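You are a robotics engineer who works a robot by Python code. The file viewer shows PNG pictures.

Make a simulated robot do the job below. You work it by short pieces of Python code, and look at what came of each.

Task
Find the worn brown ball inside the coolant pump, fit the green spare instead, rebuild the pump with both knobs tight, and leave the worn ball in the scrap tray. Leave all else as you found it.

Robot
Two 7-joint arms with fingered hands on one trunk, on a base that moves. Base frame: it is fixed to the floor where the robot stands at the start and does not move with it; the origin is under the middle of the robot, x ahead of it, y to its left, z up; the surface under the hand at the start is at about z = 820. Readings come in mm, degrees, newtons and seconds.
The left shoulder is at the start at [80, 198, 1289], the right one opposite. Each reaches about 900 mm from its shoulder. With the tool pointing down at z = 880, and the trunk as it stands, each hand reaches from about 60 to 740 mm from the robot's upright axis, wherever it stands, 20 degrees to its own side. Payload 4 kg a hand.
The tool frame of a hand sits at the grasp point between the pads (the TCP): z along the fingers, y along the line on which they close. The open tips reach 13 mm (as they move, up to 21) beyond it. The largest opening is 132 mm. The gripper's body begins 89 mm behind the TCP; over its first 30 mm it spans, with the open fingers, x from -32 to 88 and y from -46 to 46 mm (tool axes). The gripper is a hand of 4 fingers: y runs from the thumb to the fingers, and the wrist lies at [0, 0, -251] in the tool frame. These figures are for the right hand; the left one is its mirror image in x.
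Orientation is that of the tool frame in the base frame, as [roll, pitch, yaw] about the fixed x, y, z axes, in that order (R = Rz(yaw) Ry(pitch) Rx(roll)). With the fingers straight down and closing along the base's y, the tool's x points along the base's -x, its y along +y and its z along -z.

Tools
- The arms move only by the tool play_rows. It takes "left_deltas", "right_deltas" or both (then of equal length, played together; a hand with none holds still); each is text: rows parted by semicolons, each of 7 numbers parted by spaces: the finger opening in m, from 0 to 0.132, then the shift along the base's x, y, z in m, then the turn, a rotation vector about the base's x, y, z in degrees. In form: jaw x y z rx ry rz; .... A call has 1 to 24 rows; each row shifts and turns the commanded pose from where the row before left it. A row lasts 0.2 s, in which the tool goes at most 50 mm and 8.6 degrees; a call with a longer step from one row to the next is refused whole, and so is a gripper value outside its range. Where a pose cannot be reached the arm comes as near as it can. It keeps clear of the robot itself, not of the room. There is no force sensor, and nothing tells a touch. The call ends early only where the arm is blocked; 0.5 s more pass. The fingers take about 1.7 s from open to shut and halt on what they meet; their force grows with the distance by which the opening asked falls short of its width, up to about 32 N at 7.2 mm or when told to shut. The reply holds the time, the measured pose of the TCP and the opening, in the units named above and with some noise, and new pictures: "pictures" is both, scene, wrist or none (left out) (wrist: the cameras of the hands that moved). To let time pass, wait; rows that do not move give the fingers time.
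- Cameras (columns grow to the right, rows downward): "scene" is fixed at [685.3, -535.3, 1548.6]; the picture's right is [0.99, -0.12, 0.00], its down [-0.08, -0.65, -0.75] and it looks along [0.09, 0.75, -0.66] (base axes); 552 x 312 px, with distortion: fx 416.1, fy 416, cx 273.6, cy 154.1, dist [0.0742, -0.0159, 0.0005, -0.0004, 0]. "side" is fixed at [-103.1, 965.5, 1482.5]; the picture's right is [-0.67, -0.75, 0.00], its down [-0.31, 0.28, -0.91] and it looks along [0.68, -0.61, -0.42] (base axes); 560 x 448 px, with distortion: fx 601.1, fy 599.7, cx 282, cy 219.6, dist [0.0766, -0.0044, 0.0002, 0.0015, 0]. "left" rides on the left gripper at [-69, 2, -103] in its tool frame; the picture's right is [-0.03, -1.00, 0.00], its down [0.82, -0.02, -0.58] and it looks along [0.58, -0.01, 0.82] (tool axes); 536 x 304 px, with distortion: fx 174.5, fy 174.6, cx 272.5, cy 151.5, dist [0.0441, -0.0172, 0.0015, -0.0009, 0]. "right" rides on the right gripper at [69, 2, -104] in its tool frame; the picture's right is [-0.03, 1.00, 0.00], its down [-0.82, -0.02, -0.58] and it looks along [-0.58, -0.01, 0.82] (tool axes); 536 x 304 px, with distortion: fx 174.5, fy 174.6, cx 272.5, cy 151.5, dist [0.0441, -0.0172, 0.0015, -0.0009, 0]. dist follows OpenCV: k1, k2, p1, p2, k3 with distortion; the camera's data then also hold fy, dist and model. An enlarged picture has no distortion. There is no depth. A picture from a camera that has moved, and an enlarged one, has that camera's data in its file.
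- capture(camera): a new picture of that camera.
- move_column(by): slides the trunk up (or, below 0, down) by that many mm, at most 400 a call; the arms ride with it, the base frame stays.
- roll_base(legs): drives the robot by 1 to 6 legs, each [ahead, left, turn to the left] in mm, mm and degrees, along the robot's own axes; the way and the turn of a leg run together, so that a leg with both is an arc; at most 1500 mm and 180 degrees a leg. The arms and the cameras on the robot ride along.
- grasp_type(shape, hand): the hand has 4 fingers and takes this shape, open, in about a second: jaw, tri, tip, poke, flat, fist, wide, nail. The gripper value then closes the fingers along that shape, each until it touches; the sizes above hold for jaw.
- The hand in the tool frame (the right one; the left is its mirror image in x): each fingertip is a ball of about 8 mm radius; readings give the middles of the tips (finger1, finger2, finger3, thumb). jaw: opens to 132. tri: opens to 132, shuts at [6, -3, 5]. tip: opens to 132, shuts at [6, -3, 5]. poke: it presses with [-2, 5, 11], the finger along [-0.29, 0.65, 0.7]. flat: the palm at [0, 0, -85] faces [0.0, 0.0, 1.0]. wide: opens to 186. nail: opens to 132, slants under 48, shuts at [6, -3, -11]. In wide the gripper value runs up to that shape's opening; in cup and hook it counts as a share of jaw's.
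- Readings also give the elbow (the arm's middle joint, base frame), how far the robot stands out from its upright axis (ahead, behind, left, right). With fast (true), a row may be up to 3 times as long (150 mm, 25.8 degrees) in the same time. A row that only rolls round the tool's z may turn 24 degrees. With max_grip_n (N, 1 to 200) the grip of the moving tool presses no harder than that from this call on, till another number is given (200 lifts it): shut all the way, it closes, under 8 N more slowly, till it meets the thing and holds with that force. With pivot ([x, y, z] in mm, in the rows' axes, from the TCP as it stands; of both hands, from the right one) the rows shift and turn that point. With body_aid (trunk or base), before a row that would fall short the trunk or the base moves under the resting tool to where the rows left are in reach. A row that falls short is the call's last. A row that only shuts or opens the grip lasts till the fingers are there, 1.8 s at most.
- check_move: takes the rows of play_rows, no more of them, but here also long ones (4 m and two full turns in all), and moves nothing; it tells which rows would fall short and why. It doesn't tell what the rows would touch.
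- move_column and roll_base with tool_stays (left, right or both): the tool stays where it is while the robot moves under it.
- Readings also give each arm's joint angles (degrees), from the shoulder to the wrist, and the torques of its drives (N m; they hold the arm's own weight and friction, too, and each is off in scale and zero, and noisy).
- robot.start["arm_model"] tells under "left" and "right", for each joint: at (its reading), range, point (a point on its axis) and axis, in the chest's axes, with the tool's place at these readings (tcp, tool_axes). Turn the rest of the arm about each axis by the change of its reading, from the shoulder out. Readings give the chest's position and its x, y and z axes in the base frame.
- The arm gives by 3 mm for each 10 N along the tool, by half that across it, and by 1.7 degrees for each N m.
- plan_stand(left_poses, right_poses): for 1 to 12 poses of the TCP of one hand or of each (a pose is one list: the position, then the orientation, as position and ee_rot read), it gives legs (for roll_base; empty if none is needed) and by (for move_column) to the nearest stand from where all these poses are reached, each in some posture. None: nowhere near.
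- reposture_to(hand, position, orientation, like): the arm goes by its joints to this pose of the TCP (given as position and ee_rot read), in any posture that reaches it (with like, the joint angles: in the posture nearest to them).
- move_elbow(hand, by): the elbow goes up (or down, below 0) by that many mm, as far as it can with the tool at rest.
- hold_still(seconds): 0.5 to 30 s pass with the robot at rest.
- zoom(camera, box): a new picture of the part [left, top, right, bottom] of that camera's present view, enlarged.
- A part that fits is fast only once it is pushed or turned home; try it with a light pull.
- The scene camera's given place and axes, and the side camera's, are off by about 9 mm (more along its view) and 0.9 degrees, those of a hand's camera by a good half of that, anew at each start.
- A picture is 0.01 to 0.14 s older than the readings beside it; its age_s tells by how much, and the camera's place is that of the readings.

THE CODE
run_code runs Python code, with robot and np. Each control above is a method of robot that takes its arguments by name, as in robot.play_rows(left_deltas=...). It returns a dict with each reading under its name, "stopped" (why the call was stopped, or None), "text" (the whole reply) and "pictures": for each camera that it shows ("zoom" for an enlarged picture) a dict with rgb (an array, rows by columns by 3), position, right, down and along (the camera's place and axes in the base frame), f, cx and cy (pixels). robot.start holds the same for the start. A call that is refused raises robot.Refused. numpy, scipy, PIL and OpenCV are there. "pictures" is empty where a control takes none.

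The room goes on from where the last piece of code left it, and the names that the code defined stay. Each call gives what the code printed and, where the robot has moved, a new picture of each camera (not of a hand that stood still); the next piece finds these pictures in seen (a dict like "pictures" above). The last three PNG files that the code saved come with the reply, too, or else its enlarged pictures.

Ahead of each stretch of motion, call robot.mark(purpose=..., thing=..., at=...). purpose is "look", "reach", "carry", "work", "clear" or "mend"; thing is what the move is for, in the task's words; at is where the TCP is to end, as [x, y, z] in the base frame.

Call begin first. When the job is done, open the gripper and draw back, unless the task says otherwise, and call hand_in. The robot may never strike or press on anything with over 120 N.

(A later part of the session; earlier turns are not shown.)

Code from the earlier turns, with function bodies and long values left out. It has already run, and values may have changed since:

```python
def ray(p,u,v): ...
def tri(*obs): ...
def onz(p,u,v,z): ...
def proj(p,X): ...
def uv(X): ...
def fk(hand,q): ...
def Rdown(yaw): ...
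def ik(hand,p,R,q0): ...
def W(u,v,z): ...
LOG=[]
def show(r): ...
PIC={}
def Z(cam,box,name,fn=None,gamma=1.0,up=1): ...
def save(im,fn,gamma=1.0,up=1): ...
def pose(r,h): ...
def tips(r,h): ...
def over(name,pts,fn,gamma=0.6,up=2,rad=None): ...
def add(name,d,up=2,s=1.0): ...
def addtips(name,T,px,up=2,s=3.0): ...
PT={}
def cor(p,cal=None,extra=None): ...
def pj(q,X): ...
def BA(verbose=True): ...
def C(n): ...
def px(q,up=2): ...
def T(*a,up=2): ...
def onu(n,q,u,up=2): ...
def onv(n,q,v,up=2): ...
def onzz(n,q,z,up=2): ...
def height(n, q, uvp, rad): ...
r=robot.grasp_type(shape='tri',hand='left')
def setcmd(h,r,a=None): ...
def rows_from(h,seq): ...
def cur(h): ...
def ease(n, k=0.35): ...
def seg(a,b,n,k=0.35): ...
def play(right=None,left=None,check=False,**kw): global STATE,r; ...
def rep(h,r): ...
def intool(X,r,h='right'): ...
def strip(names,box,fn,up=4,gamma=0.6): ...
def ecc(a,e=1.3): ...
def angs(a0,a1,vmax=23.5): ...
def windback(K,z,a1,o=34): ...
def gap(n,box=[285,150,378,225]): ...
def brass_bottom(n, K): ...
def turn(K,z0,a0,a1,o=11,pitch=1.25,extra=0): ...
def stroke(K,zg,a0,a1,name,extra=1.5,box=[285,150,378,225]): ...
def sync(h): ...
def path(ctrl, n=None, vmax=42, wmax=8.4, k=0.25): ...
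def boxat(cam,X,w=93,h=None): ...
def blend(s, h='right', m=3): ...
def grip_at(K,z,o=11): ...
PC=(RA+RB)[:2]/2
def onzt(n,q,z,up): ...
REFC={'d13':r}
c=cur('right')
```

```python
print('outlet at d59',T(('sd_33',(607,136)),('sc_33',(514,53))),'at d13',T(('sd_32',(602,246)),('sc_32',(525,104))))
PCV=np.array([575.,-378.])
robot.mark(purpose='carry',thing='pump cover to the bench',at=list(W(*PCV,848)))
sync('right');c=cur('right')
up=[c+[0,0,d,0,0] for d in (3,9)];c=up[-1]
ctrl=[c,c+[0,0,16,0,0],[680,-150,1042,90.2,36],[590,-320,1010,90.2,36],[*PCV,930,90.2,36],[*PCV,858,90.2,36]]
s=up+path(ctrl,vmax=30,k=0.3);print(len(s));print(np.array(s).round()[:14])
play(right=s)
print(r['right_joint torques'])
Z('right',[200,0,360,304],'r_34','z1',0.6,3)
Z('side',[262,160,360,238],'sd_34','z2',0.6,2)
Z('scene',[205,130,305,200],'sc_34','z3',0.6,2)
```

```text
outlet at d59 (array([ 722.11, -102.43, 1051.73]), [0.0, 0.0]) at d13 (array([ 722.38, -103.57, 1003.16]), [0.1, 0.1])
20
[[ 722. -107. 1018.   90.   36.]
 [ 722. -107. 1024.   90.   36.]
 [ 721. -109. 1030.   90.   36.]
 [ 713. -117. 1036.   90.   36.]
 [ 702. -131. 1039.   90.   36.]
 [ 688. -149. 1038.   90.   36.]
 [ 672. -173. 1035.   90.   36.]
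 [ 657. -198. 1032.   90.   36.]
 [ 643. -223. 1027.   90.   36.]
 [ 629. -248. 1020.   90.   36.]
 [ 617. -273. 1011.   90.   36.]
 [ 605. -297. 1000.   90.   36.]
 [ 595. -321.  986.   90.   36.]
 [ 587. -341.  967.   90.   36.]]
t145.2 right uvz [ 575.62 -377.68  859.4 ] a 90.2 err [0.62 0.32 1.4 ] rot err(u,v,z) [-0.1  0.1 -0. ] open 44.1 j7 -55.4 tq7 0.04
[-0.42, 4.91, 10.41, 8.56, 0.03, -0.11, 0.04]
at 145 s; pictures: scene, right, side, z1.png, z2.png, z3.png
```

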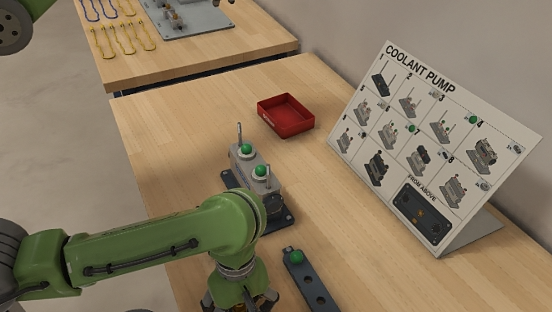

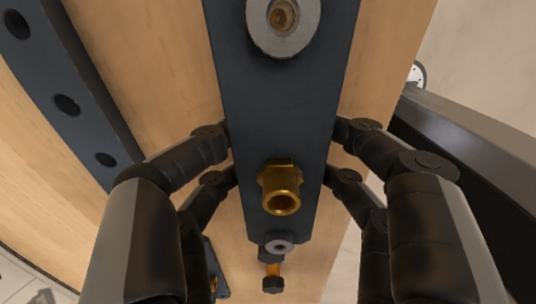

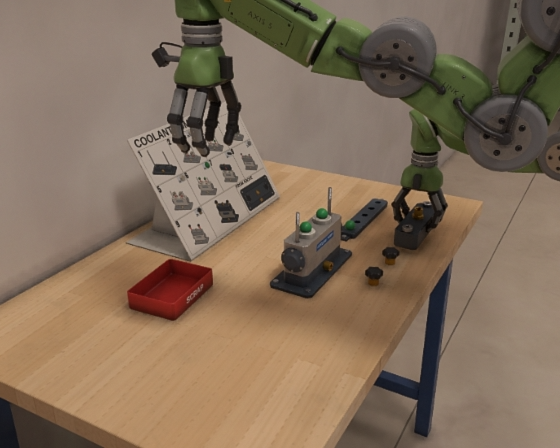

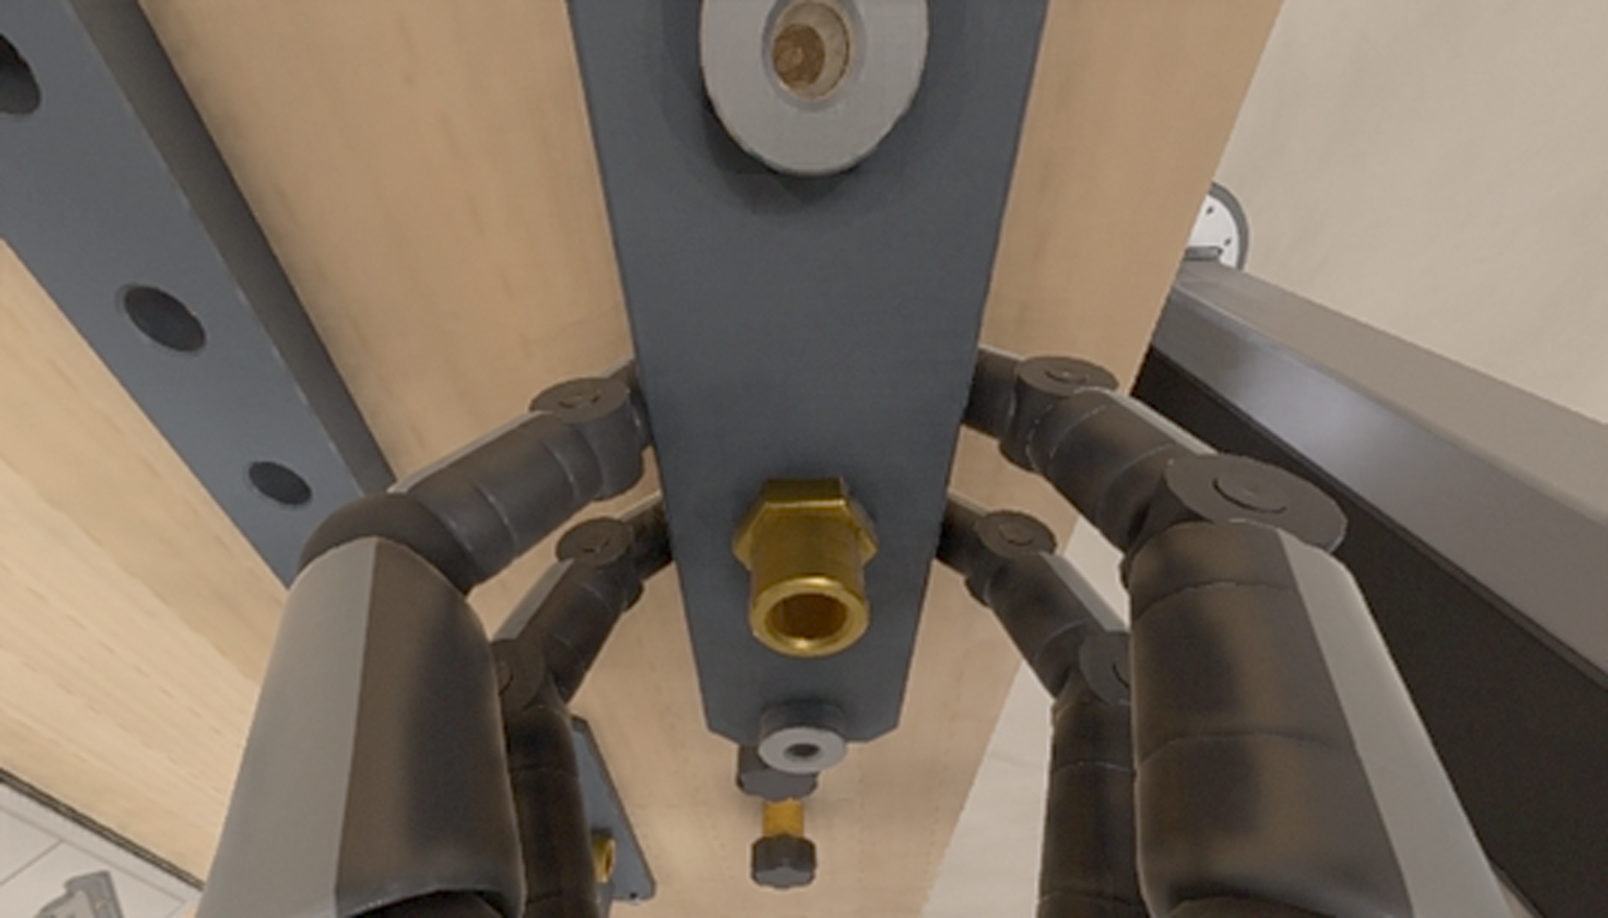

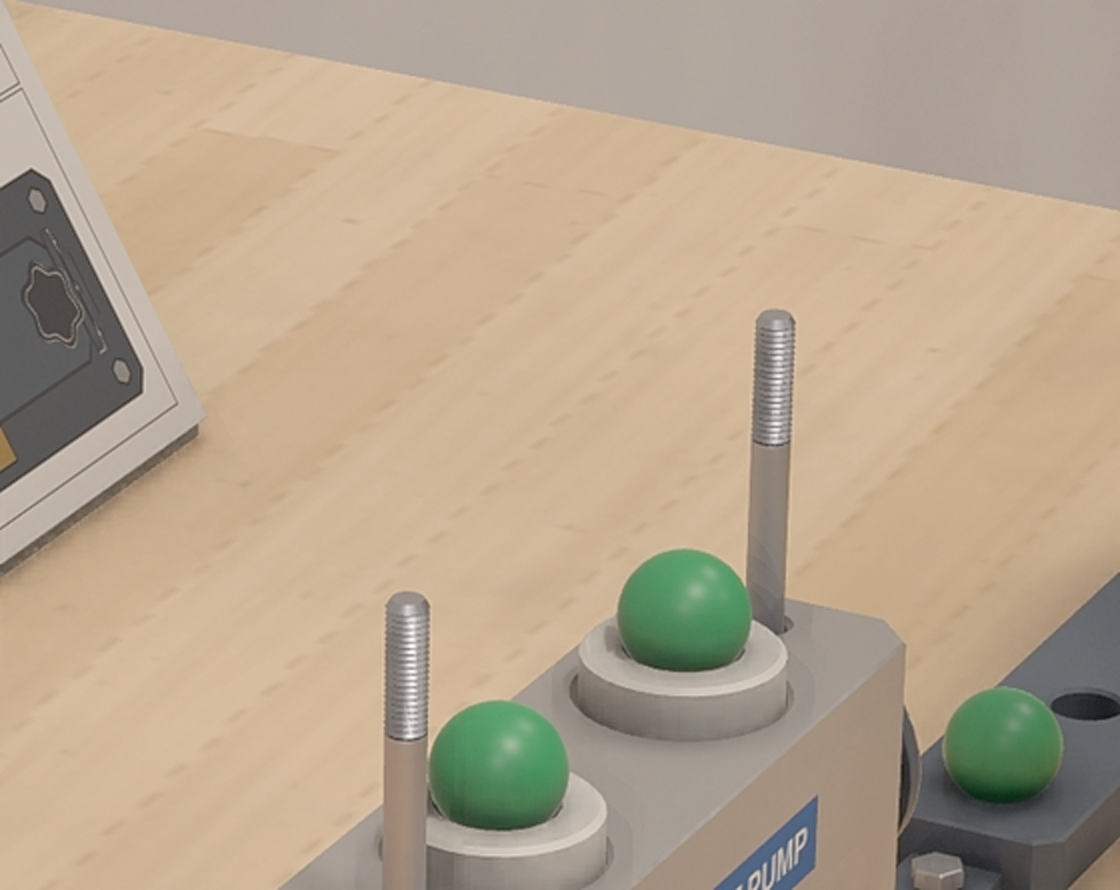

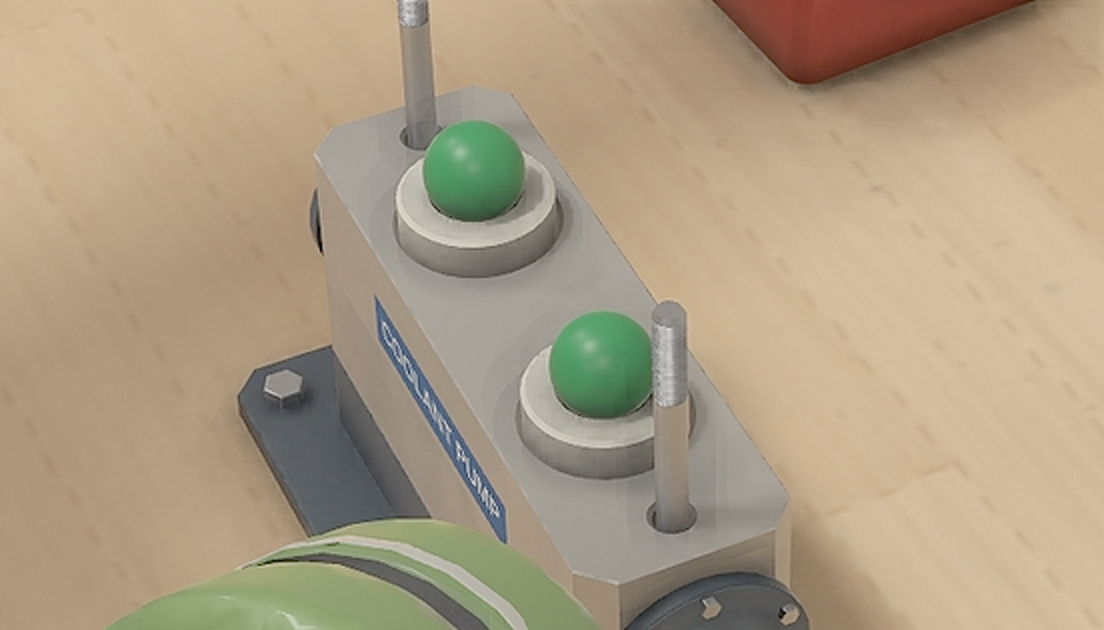

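```python
print('ballA',T(('sd_34',(684,613)),('sc_34',(603,364))),'ballB',T(('sd_34',(498,768)),('sc_34',(473,171))))
print('seatA top',T(('sd_34',(683,650)),('sc_34',(604,392))))
sync('right');c=cur('right')
play(right=[c+[0,0,-5,0,0],c+[0,0,-9.5,0,0],np.r_[c[:2],847.5,c[3:]]]);print(r['right_joint torques'])
Z('right',[200,0,360,304],'r_35');GCV=dict(p=uv(np.array(r['right_position'])),r=r)
robot.mark(purpose='clear',thing='pump cover',at=list(W(*PCV,920)))
c=cur('right');play(right=[np.r_[c[:4],58],np.r_[c[:4],78]])
Z('right',[200,0,360,304],'r_36','z1',0.6,3);GCV['open']=r
robot.mark(purpose='reach',thing='pump body',at=list(W(*PC,912)))
c=cur('right')
ctrl=[c,[c[0],c[1],950,90.2,80],[600,-290,1040,90.2,84],[715,-115,1050,90.2,84],[*PC,1020,90.2,84],[*PC,945,90.2,84]]
s=path(ctrl,k=0.2);print(np.array(s).round())
play(right=s)
Z('right',[200,0,360,304],'r_37','z2',0.6,3)
Z('side',[262,150,372,238],'sd_37','z3',0.6,2)
```

```text
ballA (array([ 722.59, -143.59,  940.79]), [0.0, 0.0]) ballB (array([722.99, -65.58, 940.63]), [0.1, 0.1])
seatA top (array([ 722.57, -144.29,  932.5 ]), [0.4, 0.4])
t146.0 right uvz [ 575.47 -377.2   849.8 ] a 90.2 err [-0.15  0.48  2.3 ] rot err(u,v,z) [-0.  -0.   0.1] open 44.1 j7 -54.2 tq7 0.07
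[0.37, 4.04, 8.56, 7.03, -0.12, -0.31, 0.07]
t147.8 right uvz [ 574.97 -376.81  847.3 ] a 90.2 err [-0.65  0.86 -0.2 ] rot err(u,v,z) [-0.1  0.   0.1] open 76.1 j7 -53.9 tq7 0.0
[[ 576. -377.  861.   90.   78.]
 [ 576. -375.  890.   90.   79.]
 [ 579. -365.  930.   90.   80.]
 [ 586. -347.  967.   90.   81.]
 [ 596. -320.  996.   90.   82.]
 [ 611. -287. 1017.   90.   83.]
 [ 629. -252. 1031.   90.   83.]
 [ 650. -217. 1040.   90.   84.]
 [ 672. -182. 1043.   90.   84.]
 [ 695. -147. 1042.   90.   84.]
 [ 716. -115. 1027.   90.   84.]
 [ 722. -106.  987.   90.   84.]
 [ 723. -105.  959.   90.   84.]
 [ 723. -105.  945.   90.   84.]]
t151.8 right uvz [ 723.67 -104.98  943.5 ] a 90.2 err [ 0.48  0.15 -1.5 ] rot err(u,v,z) [-0.1  0.   0.1] open 81.5 j7 -25.9 tq7 0.05
at 152 s; pictures: scene, right, side, z1.png, z2.png, z3.png
```

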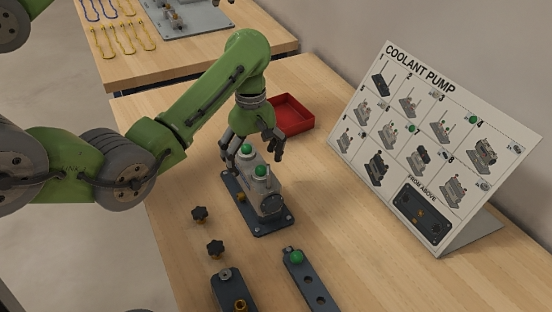

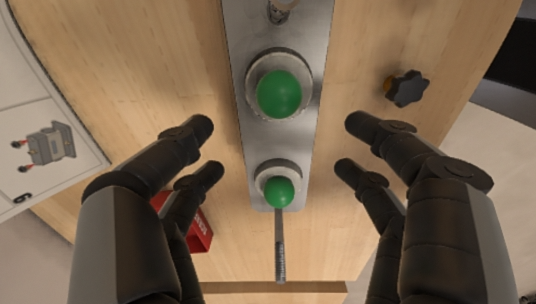

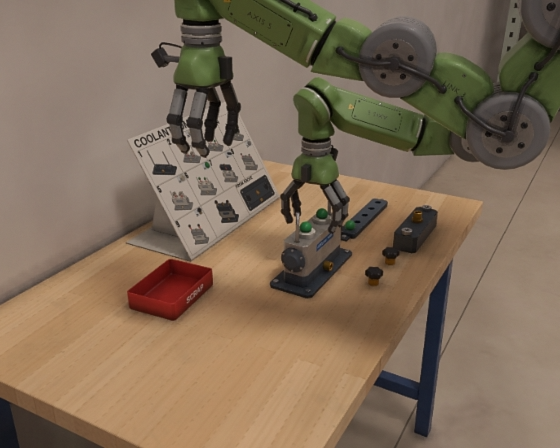

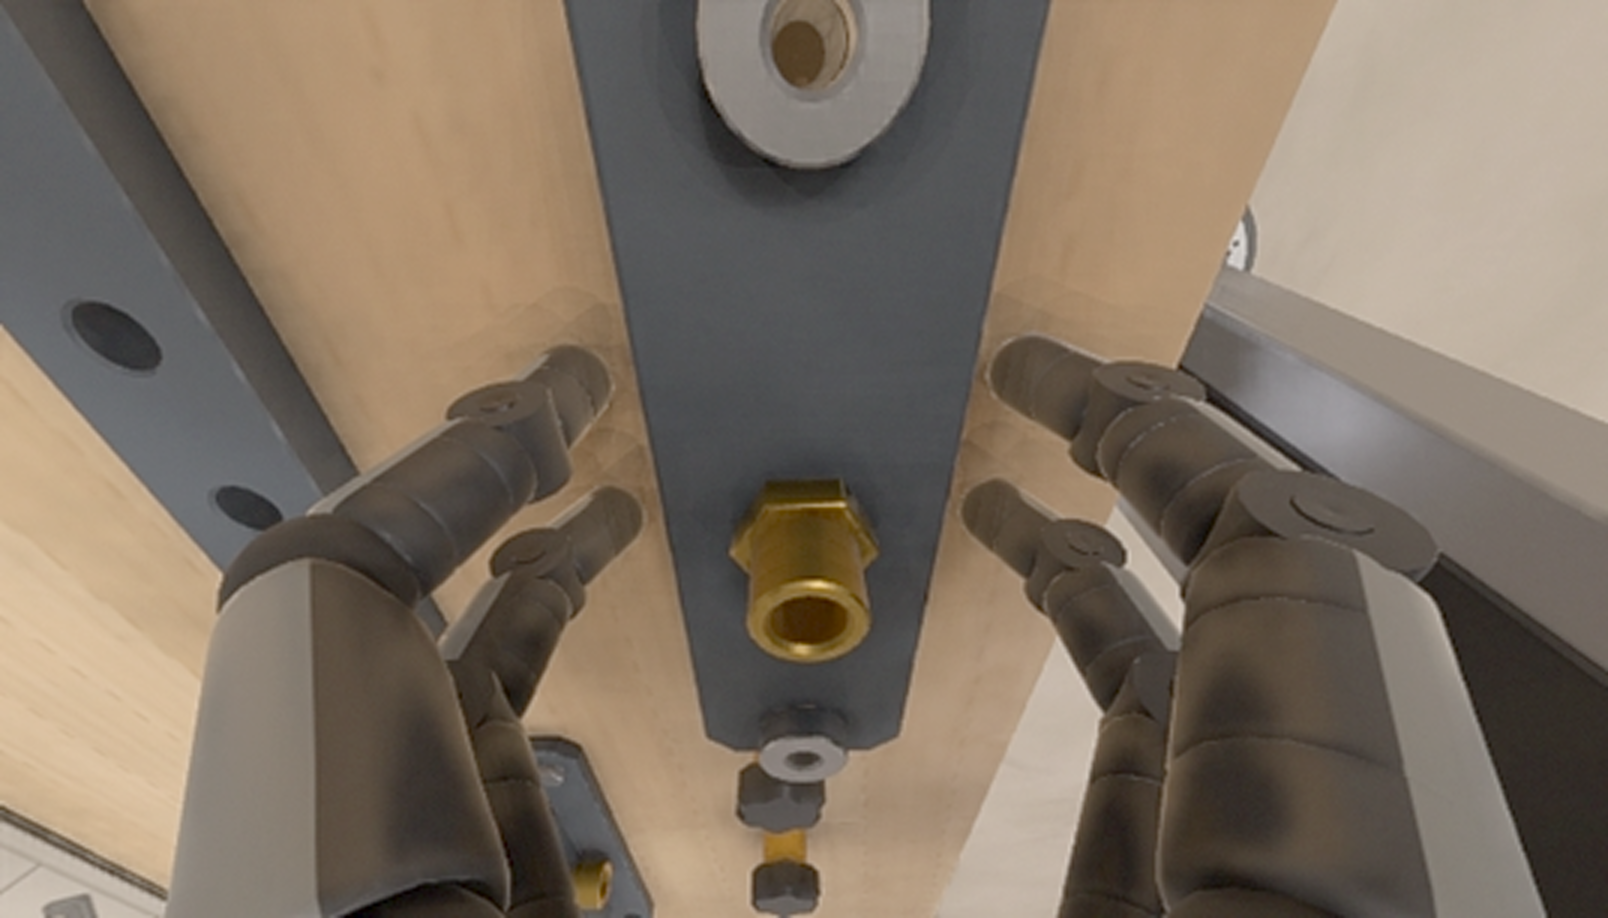

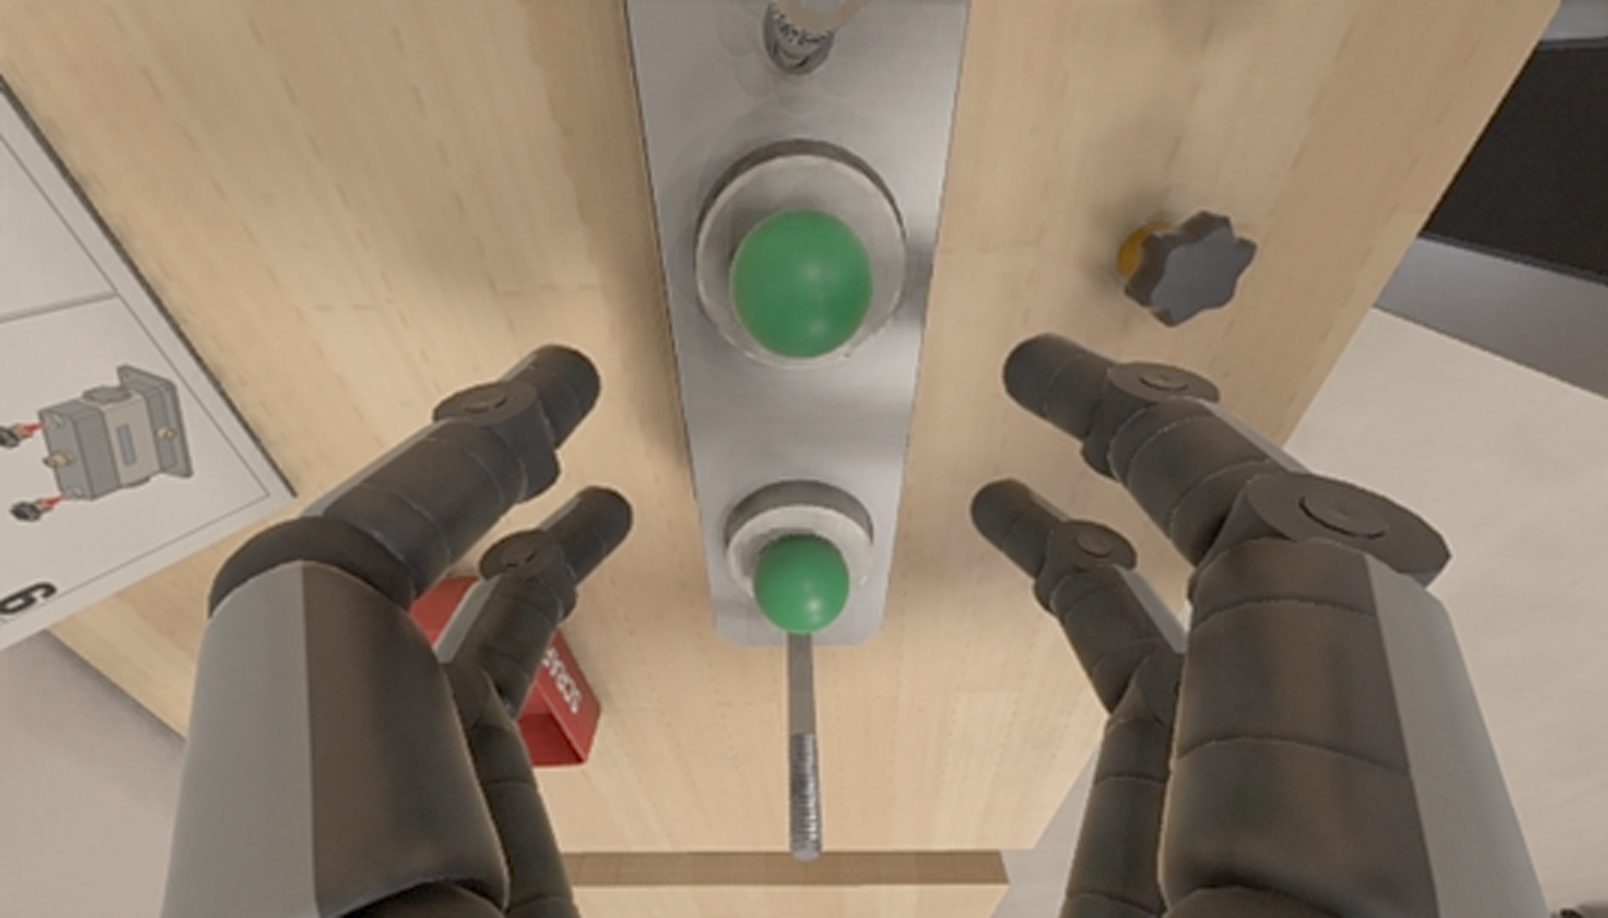

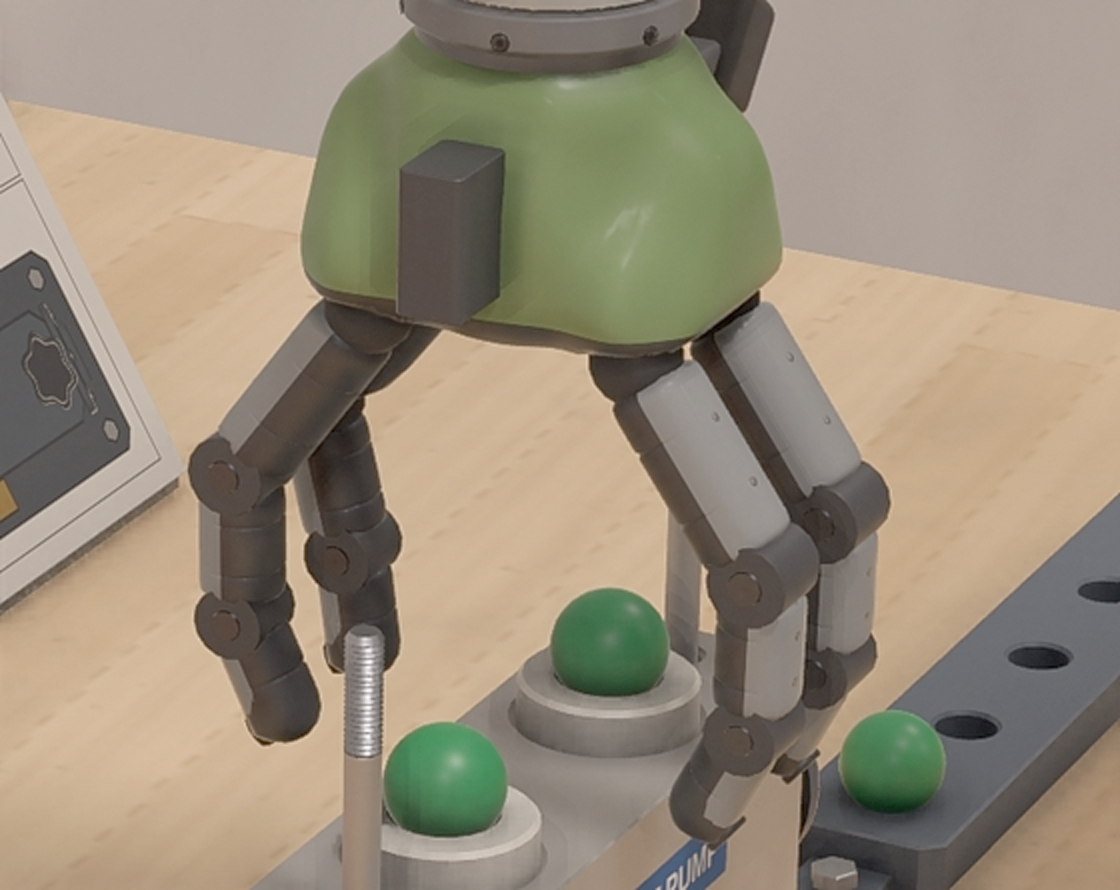

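```python
sync('right');c=cur('right')
s=seg(c,[723.0,-104.6,913,90.1,70],4)
play(right=s)
print(r['right_joint torques'])
Z('side',[262,160,372,248],'sd_38','z1',0.6,2)
sync('right');c=cur('right')
e=np.array([723.0,-104.8,912])-c[:3];print(e)
s=([np.r_[723.0,-104.8,912,c[3],64]] if np.linalg.norm(e)>1.2 else [])
s.append(np.r_[(s[0] if s else c)[:4],36])
play(right=s);print(r['right_fingertips'],r['right_joint torques']);REFB={'d0':r}
Z('right',[200,0,360,304],'r_39','z2',0.6,3)
robot.mark(purpose='carry',thing='pump body: lift off the rods',at=list(W(723,-105,1060)))
c=cur('right');play(right=[c+[0,0,d,0,0] for d in (2,5,9,14,18)]);print(r['right_fingertips'],r['right_joint torques']);REFB['d1']=r
Z('right',[200,0,360,304],'r_40','z3',0.6,3)
```

```text
t153.1 right uvz [ 721.03 -103.74  913.6 ] a 90.1 err [-1.97  0.86  0.6 ] rot err(u,v,z) [-0.1  0.1  0.2] open 70.0 j7 -21.8 tq7 0.06
[0.17, 12.24, 10.27, 6.17, 0.05, -0.12, 0.06]
[ 1.97 -1.06 -1.6 ]
t154.1 right uvz [ 724.8  -105.38  911.3 ] a 90.1 err [ 1.8  -0.58 -0.7 ] rot err(u,v,z) [-0.1  0.1  0.1] open 50.6 j7 -21.7 tq7 0.02
[[18.3, 32.8, 4.8], [-18.5, 33.2, 5.3], [-18.0, -31.4, 4.0], [18.8, -31.0, 4.0]] [-0.11, 12.59, 10.91, 6.84, -0.14, -0.22, 0.02]
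t155.7 right uvz [ 725.91 -105.24  928.5 ] a 90.1 err [ 2.91 -0.44 -1.5 ] rot err(u,v,z) [-0.1  0.2  0.1] open 46.4 j7 -24.8 tq7 0.07
[[18.4, 30.4, 3.6], [-17.5, 30.4, 3.8], [-17.5, -29.1, 4.0], [18.7, -29.9, 3.9]] [0.2, 19.17, 17.16, 11.23, -0.38, -0.99, 0.07]
at 156 s; pictures: scene, right, side, z1.png, z2.png, z3.png
```

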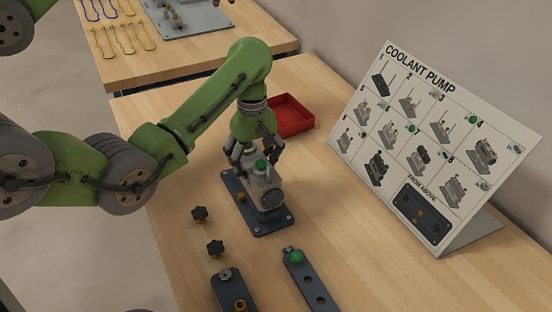

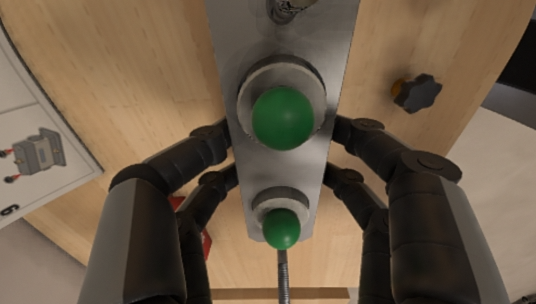

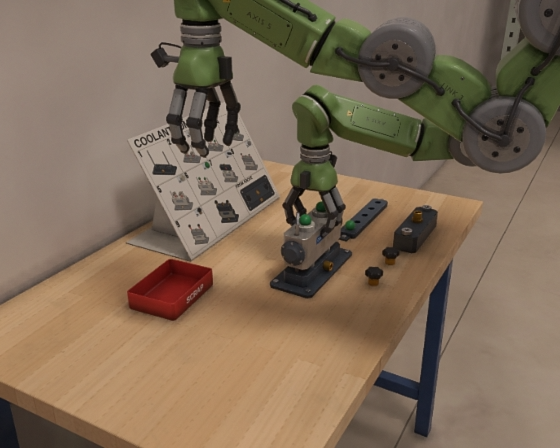

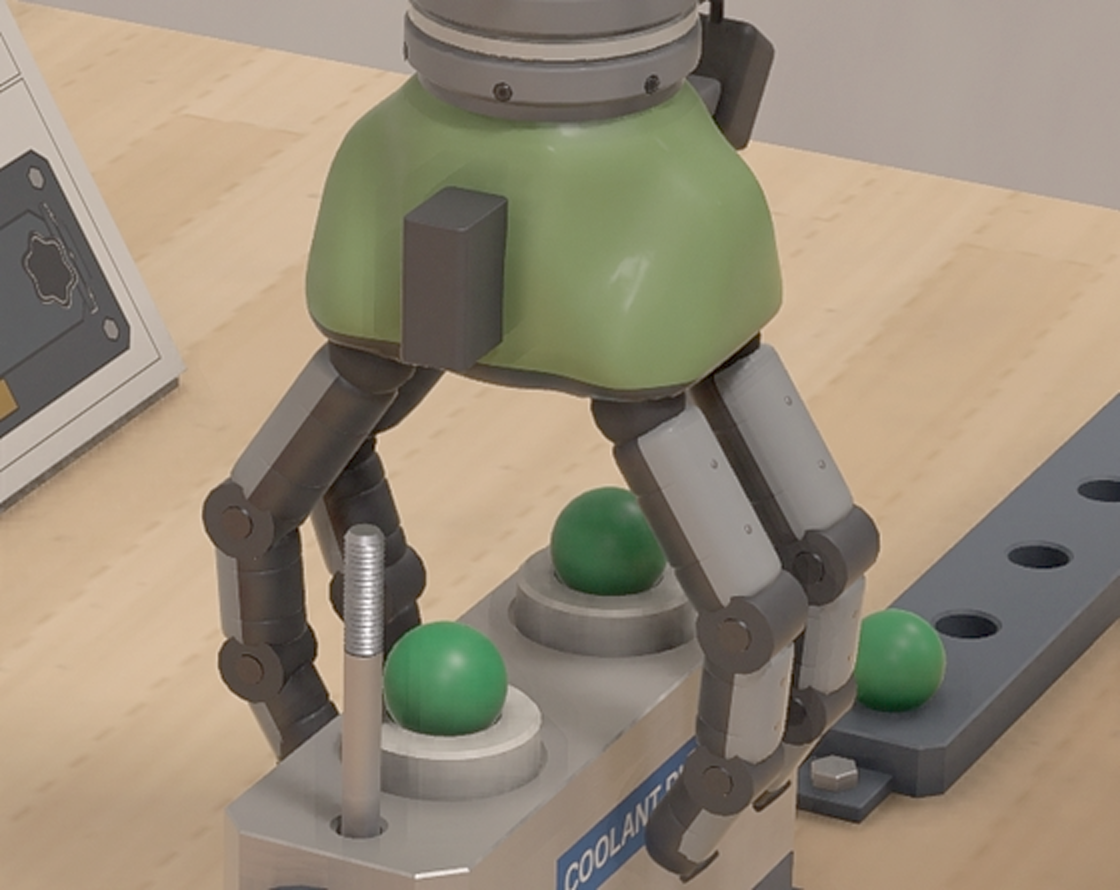

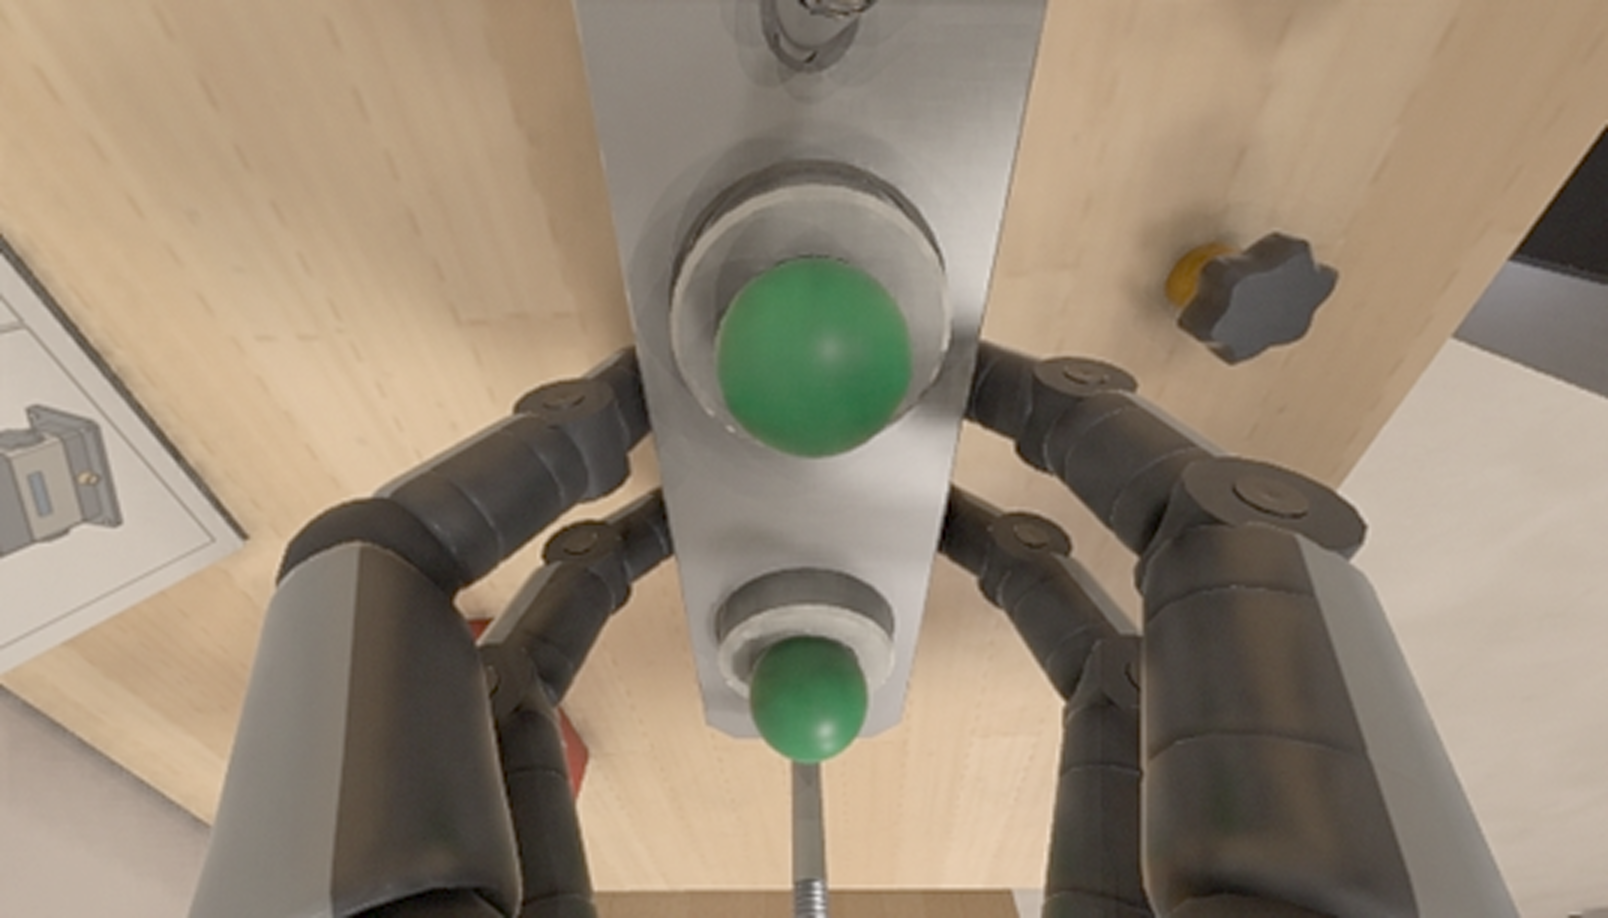

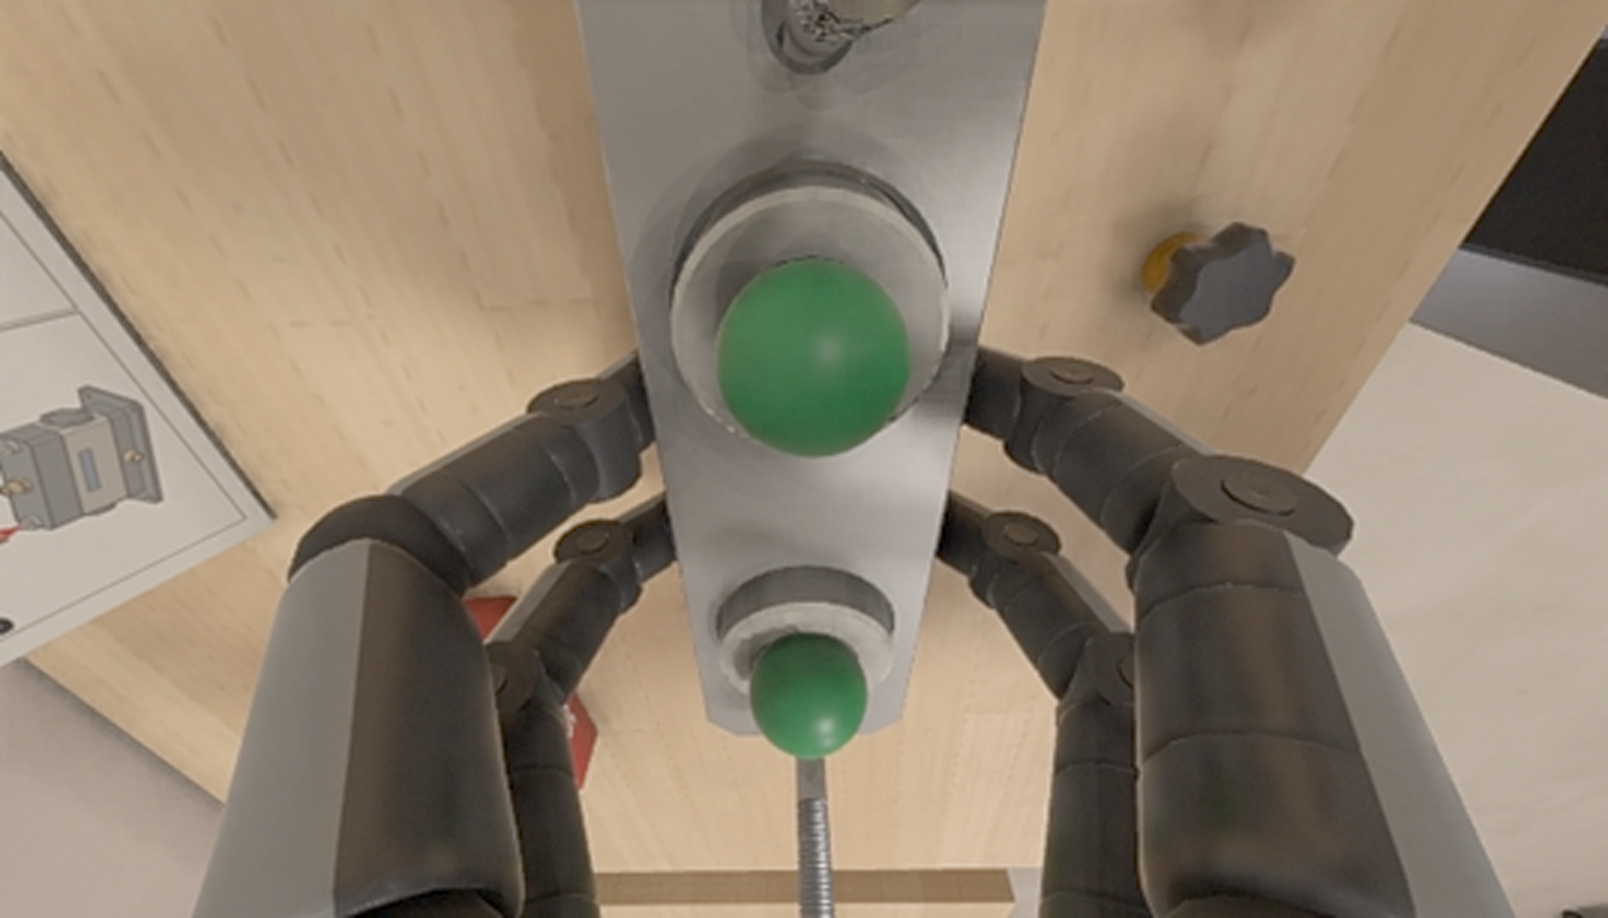

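```python
sync('right');c=cur('right')
play(right=seg(c,np.r_[724.0,-105.2,1040,c[3:]],10,0.3));print(r['right_fingertips'],r['right_joint torques'],r['right_joint angles']);REFB['d128']=r
Z('right',[200,0,360,304],'r_41','z1',0.6,3)
Z('side',[255,150,380,250],'sd_41a')
Z('side',[262,140,360,218],'sd_41')
Z('side',[255,190,380,290],'sd_41b','z2',0.6,2)
Z('scene',[200,95,310,165],'sc_41')
Z('scene',[195,125,325,225],'sc_41b','z3',0.6,2)
```

```text
t158.1 right uvz [ 723.03 -105.61 1041.1 ] a 90.1 err [-0.97 -0.41  1.1 ] rot err(u,v,z) [-0.2  0.1  0.2] open 46.4 j7 -48.0 tq7 0.06
[[18.4, 30.4, 3.6], [-17.5, 30.4, 3.8], [-17.5, -29.1, 4.0], [18.7, -29.9, 3.9]] [-0.23, 18.3, 17.23, 9.76, 0.06, -0.13, 0.06] [-25.6, 6.0, 52.1, 60.0, 106.0, 163.5, -48.0]
at 158 s; pictures: scene, right, side, z1.png, z2.png, z3.png
```

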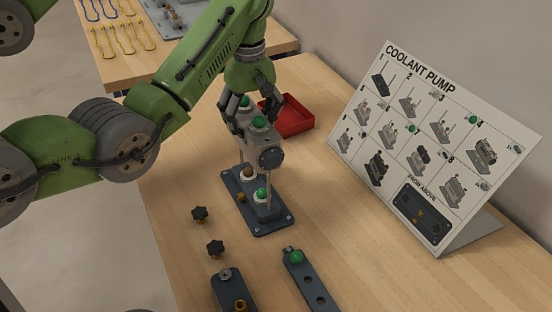

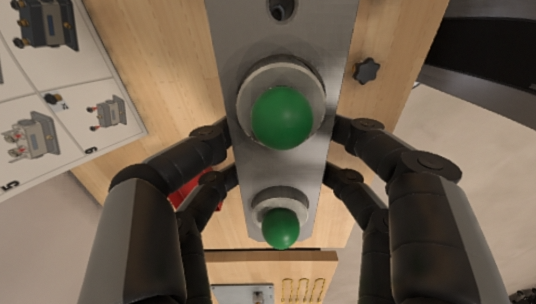

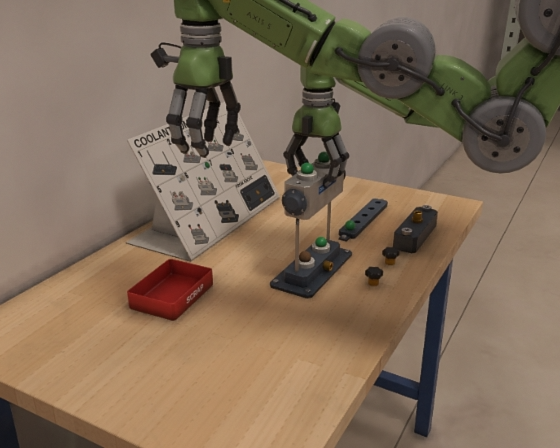

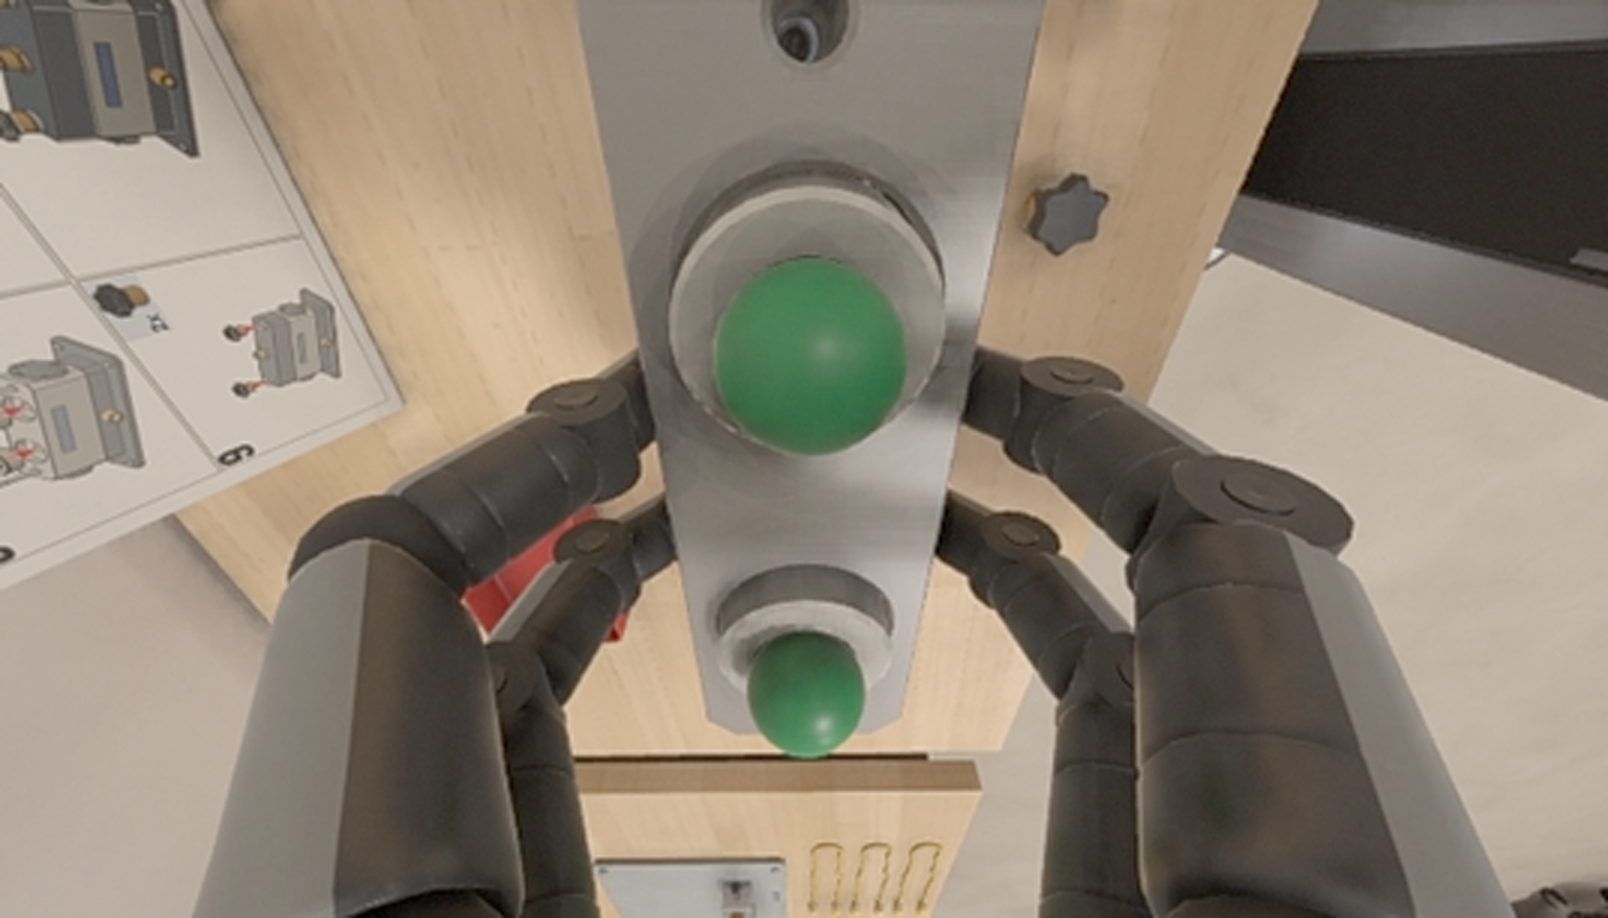

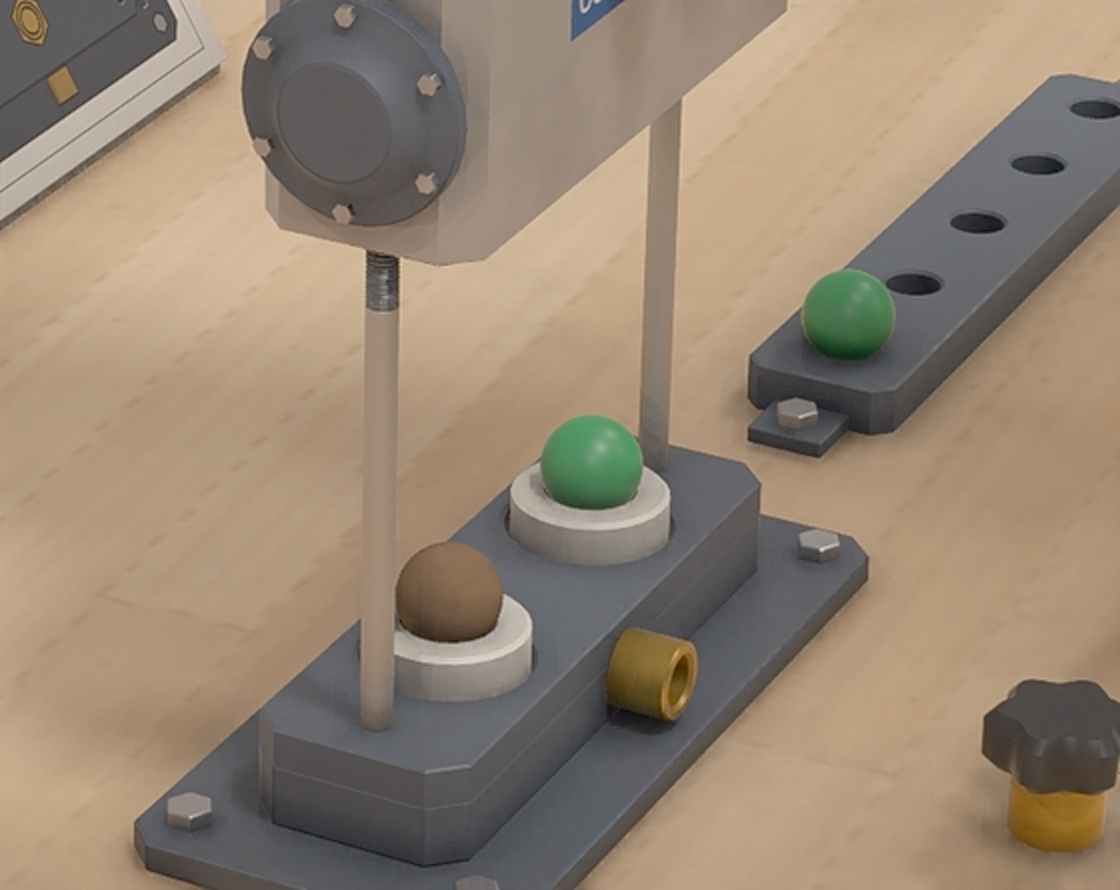

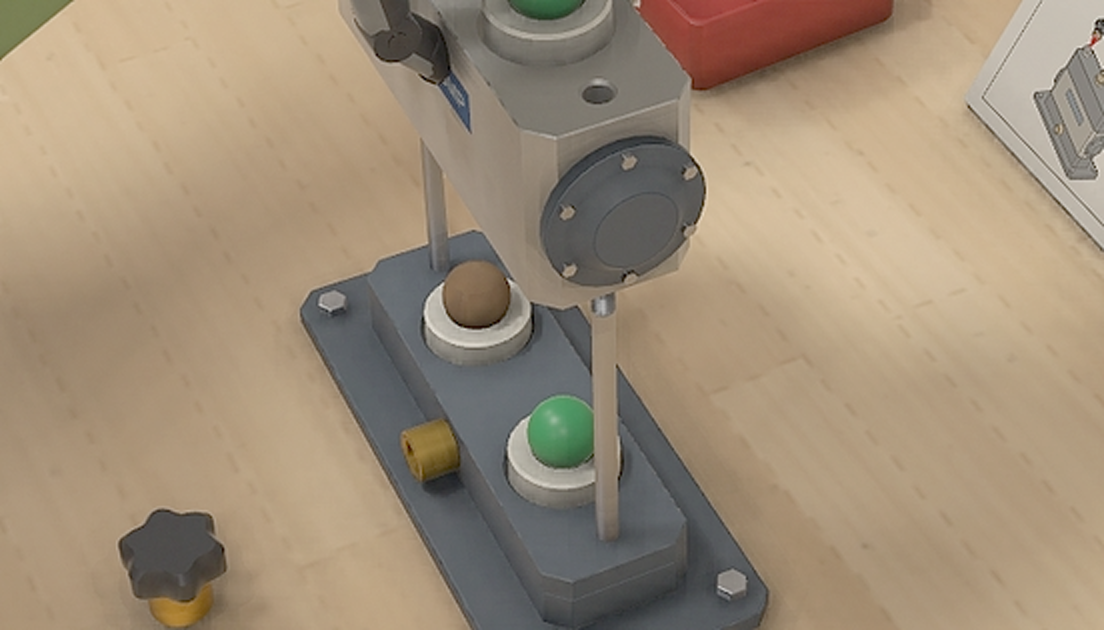

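```python
WB,e=T(('sd_41b',(449,594)),('sc_41b',(476,294)));print('worn',WB,e)
print('green low',T(('sd_41b',(591,464)),('sc_41b',(562,431))))
print('spare',uv(PT['ball']))
q=C('sd_41b');print('dia worn',(503-396)/2*((W(*WB)-q['position'])@q['along'])/q['f'],'green',(643-540)/2*((W(723,-144,870)-q['position'])@q['along'])/q['f'])
st=PIC['sd_38']['state'];p38=uv(np.array(st['right_position']));print(p38)
for w in (5,6,7,8,9):
    print(w,onu('sd_38',(403,360),p38[0]+w)-p38,onu('sd_38',(458,368),p38[0]-w)-p38)
print('palm corner',onu('sd_38',(620,388),p38[0]-44)-p38)
print('left now',uv(np.array(r['left_position'])),r['left_ee_rot'],r['left_joint angles'],r['chest position'])
save(PIC['sd_41']['rgb'],'z1',0.6,2);save(PIC['sc_41']['rgb'],'z2',0.6,2)
```

```text
worn [723.45 -66.56 870.45] [0.0, 0.0]
green low (array([ 722.81, -144.35,  870.57]), [0.1, 0.1])
spare [ 721.79 -309.56  843.38]
dia worn 25.652389705298187 green 25.8764359163754
[ 721.03 -103.74  913.6 ]
5 [  5.    53.85 103.94] [ -5.    49.35 102.61]
6 [  6.    51.87 103.  ] [ -6.    51.38 103.56]
7 [  7.    49.89 102.07] [ -7.    53.41 104.52]
8 [  8.    47.91 101.14] [ -8.    55.43 105.47]
9 [  9.    45.94 100.21] [ -9.    57.46 106.42]
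palm corner [-44.    57.06 109.27]
left now [ 777.9   191.45 1190.5 ] [179.9, 0.5, -160.3] [12.1, 16.6, 92.2, 8.5, 110.7, 158.5, -171.2] [247.5, -30.0, 1410.5]
at 158 s; pictures: z1.png, z2.png
```

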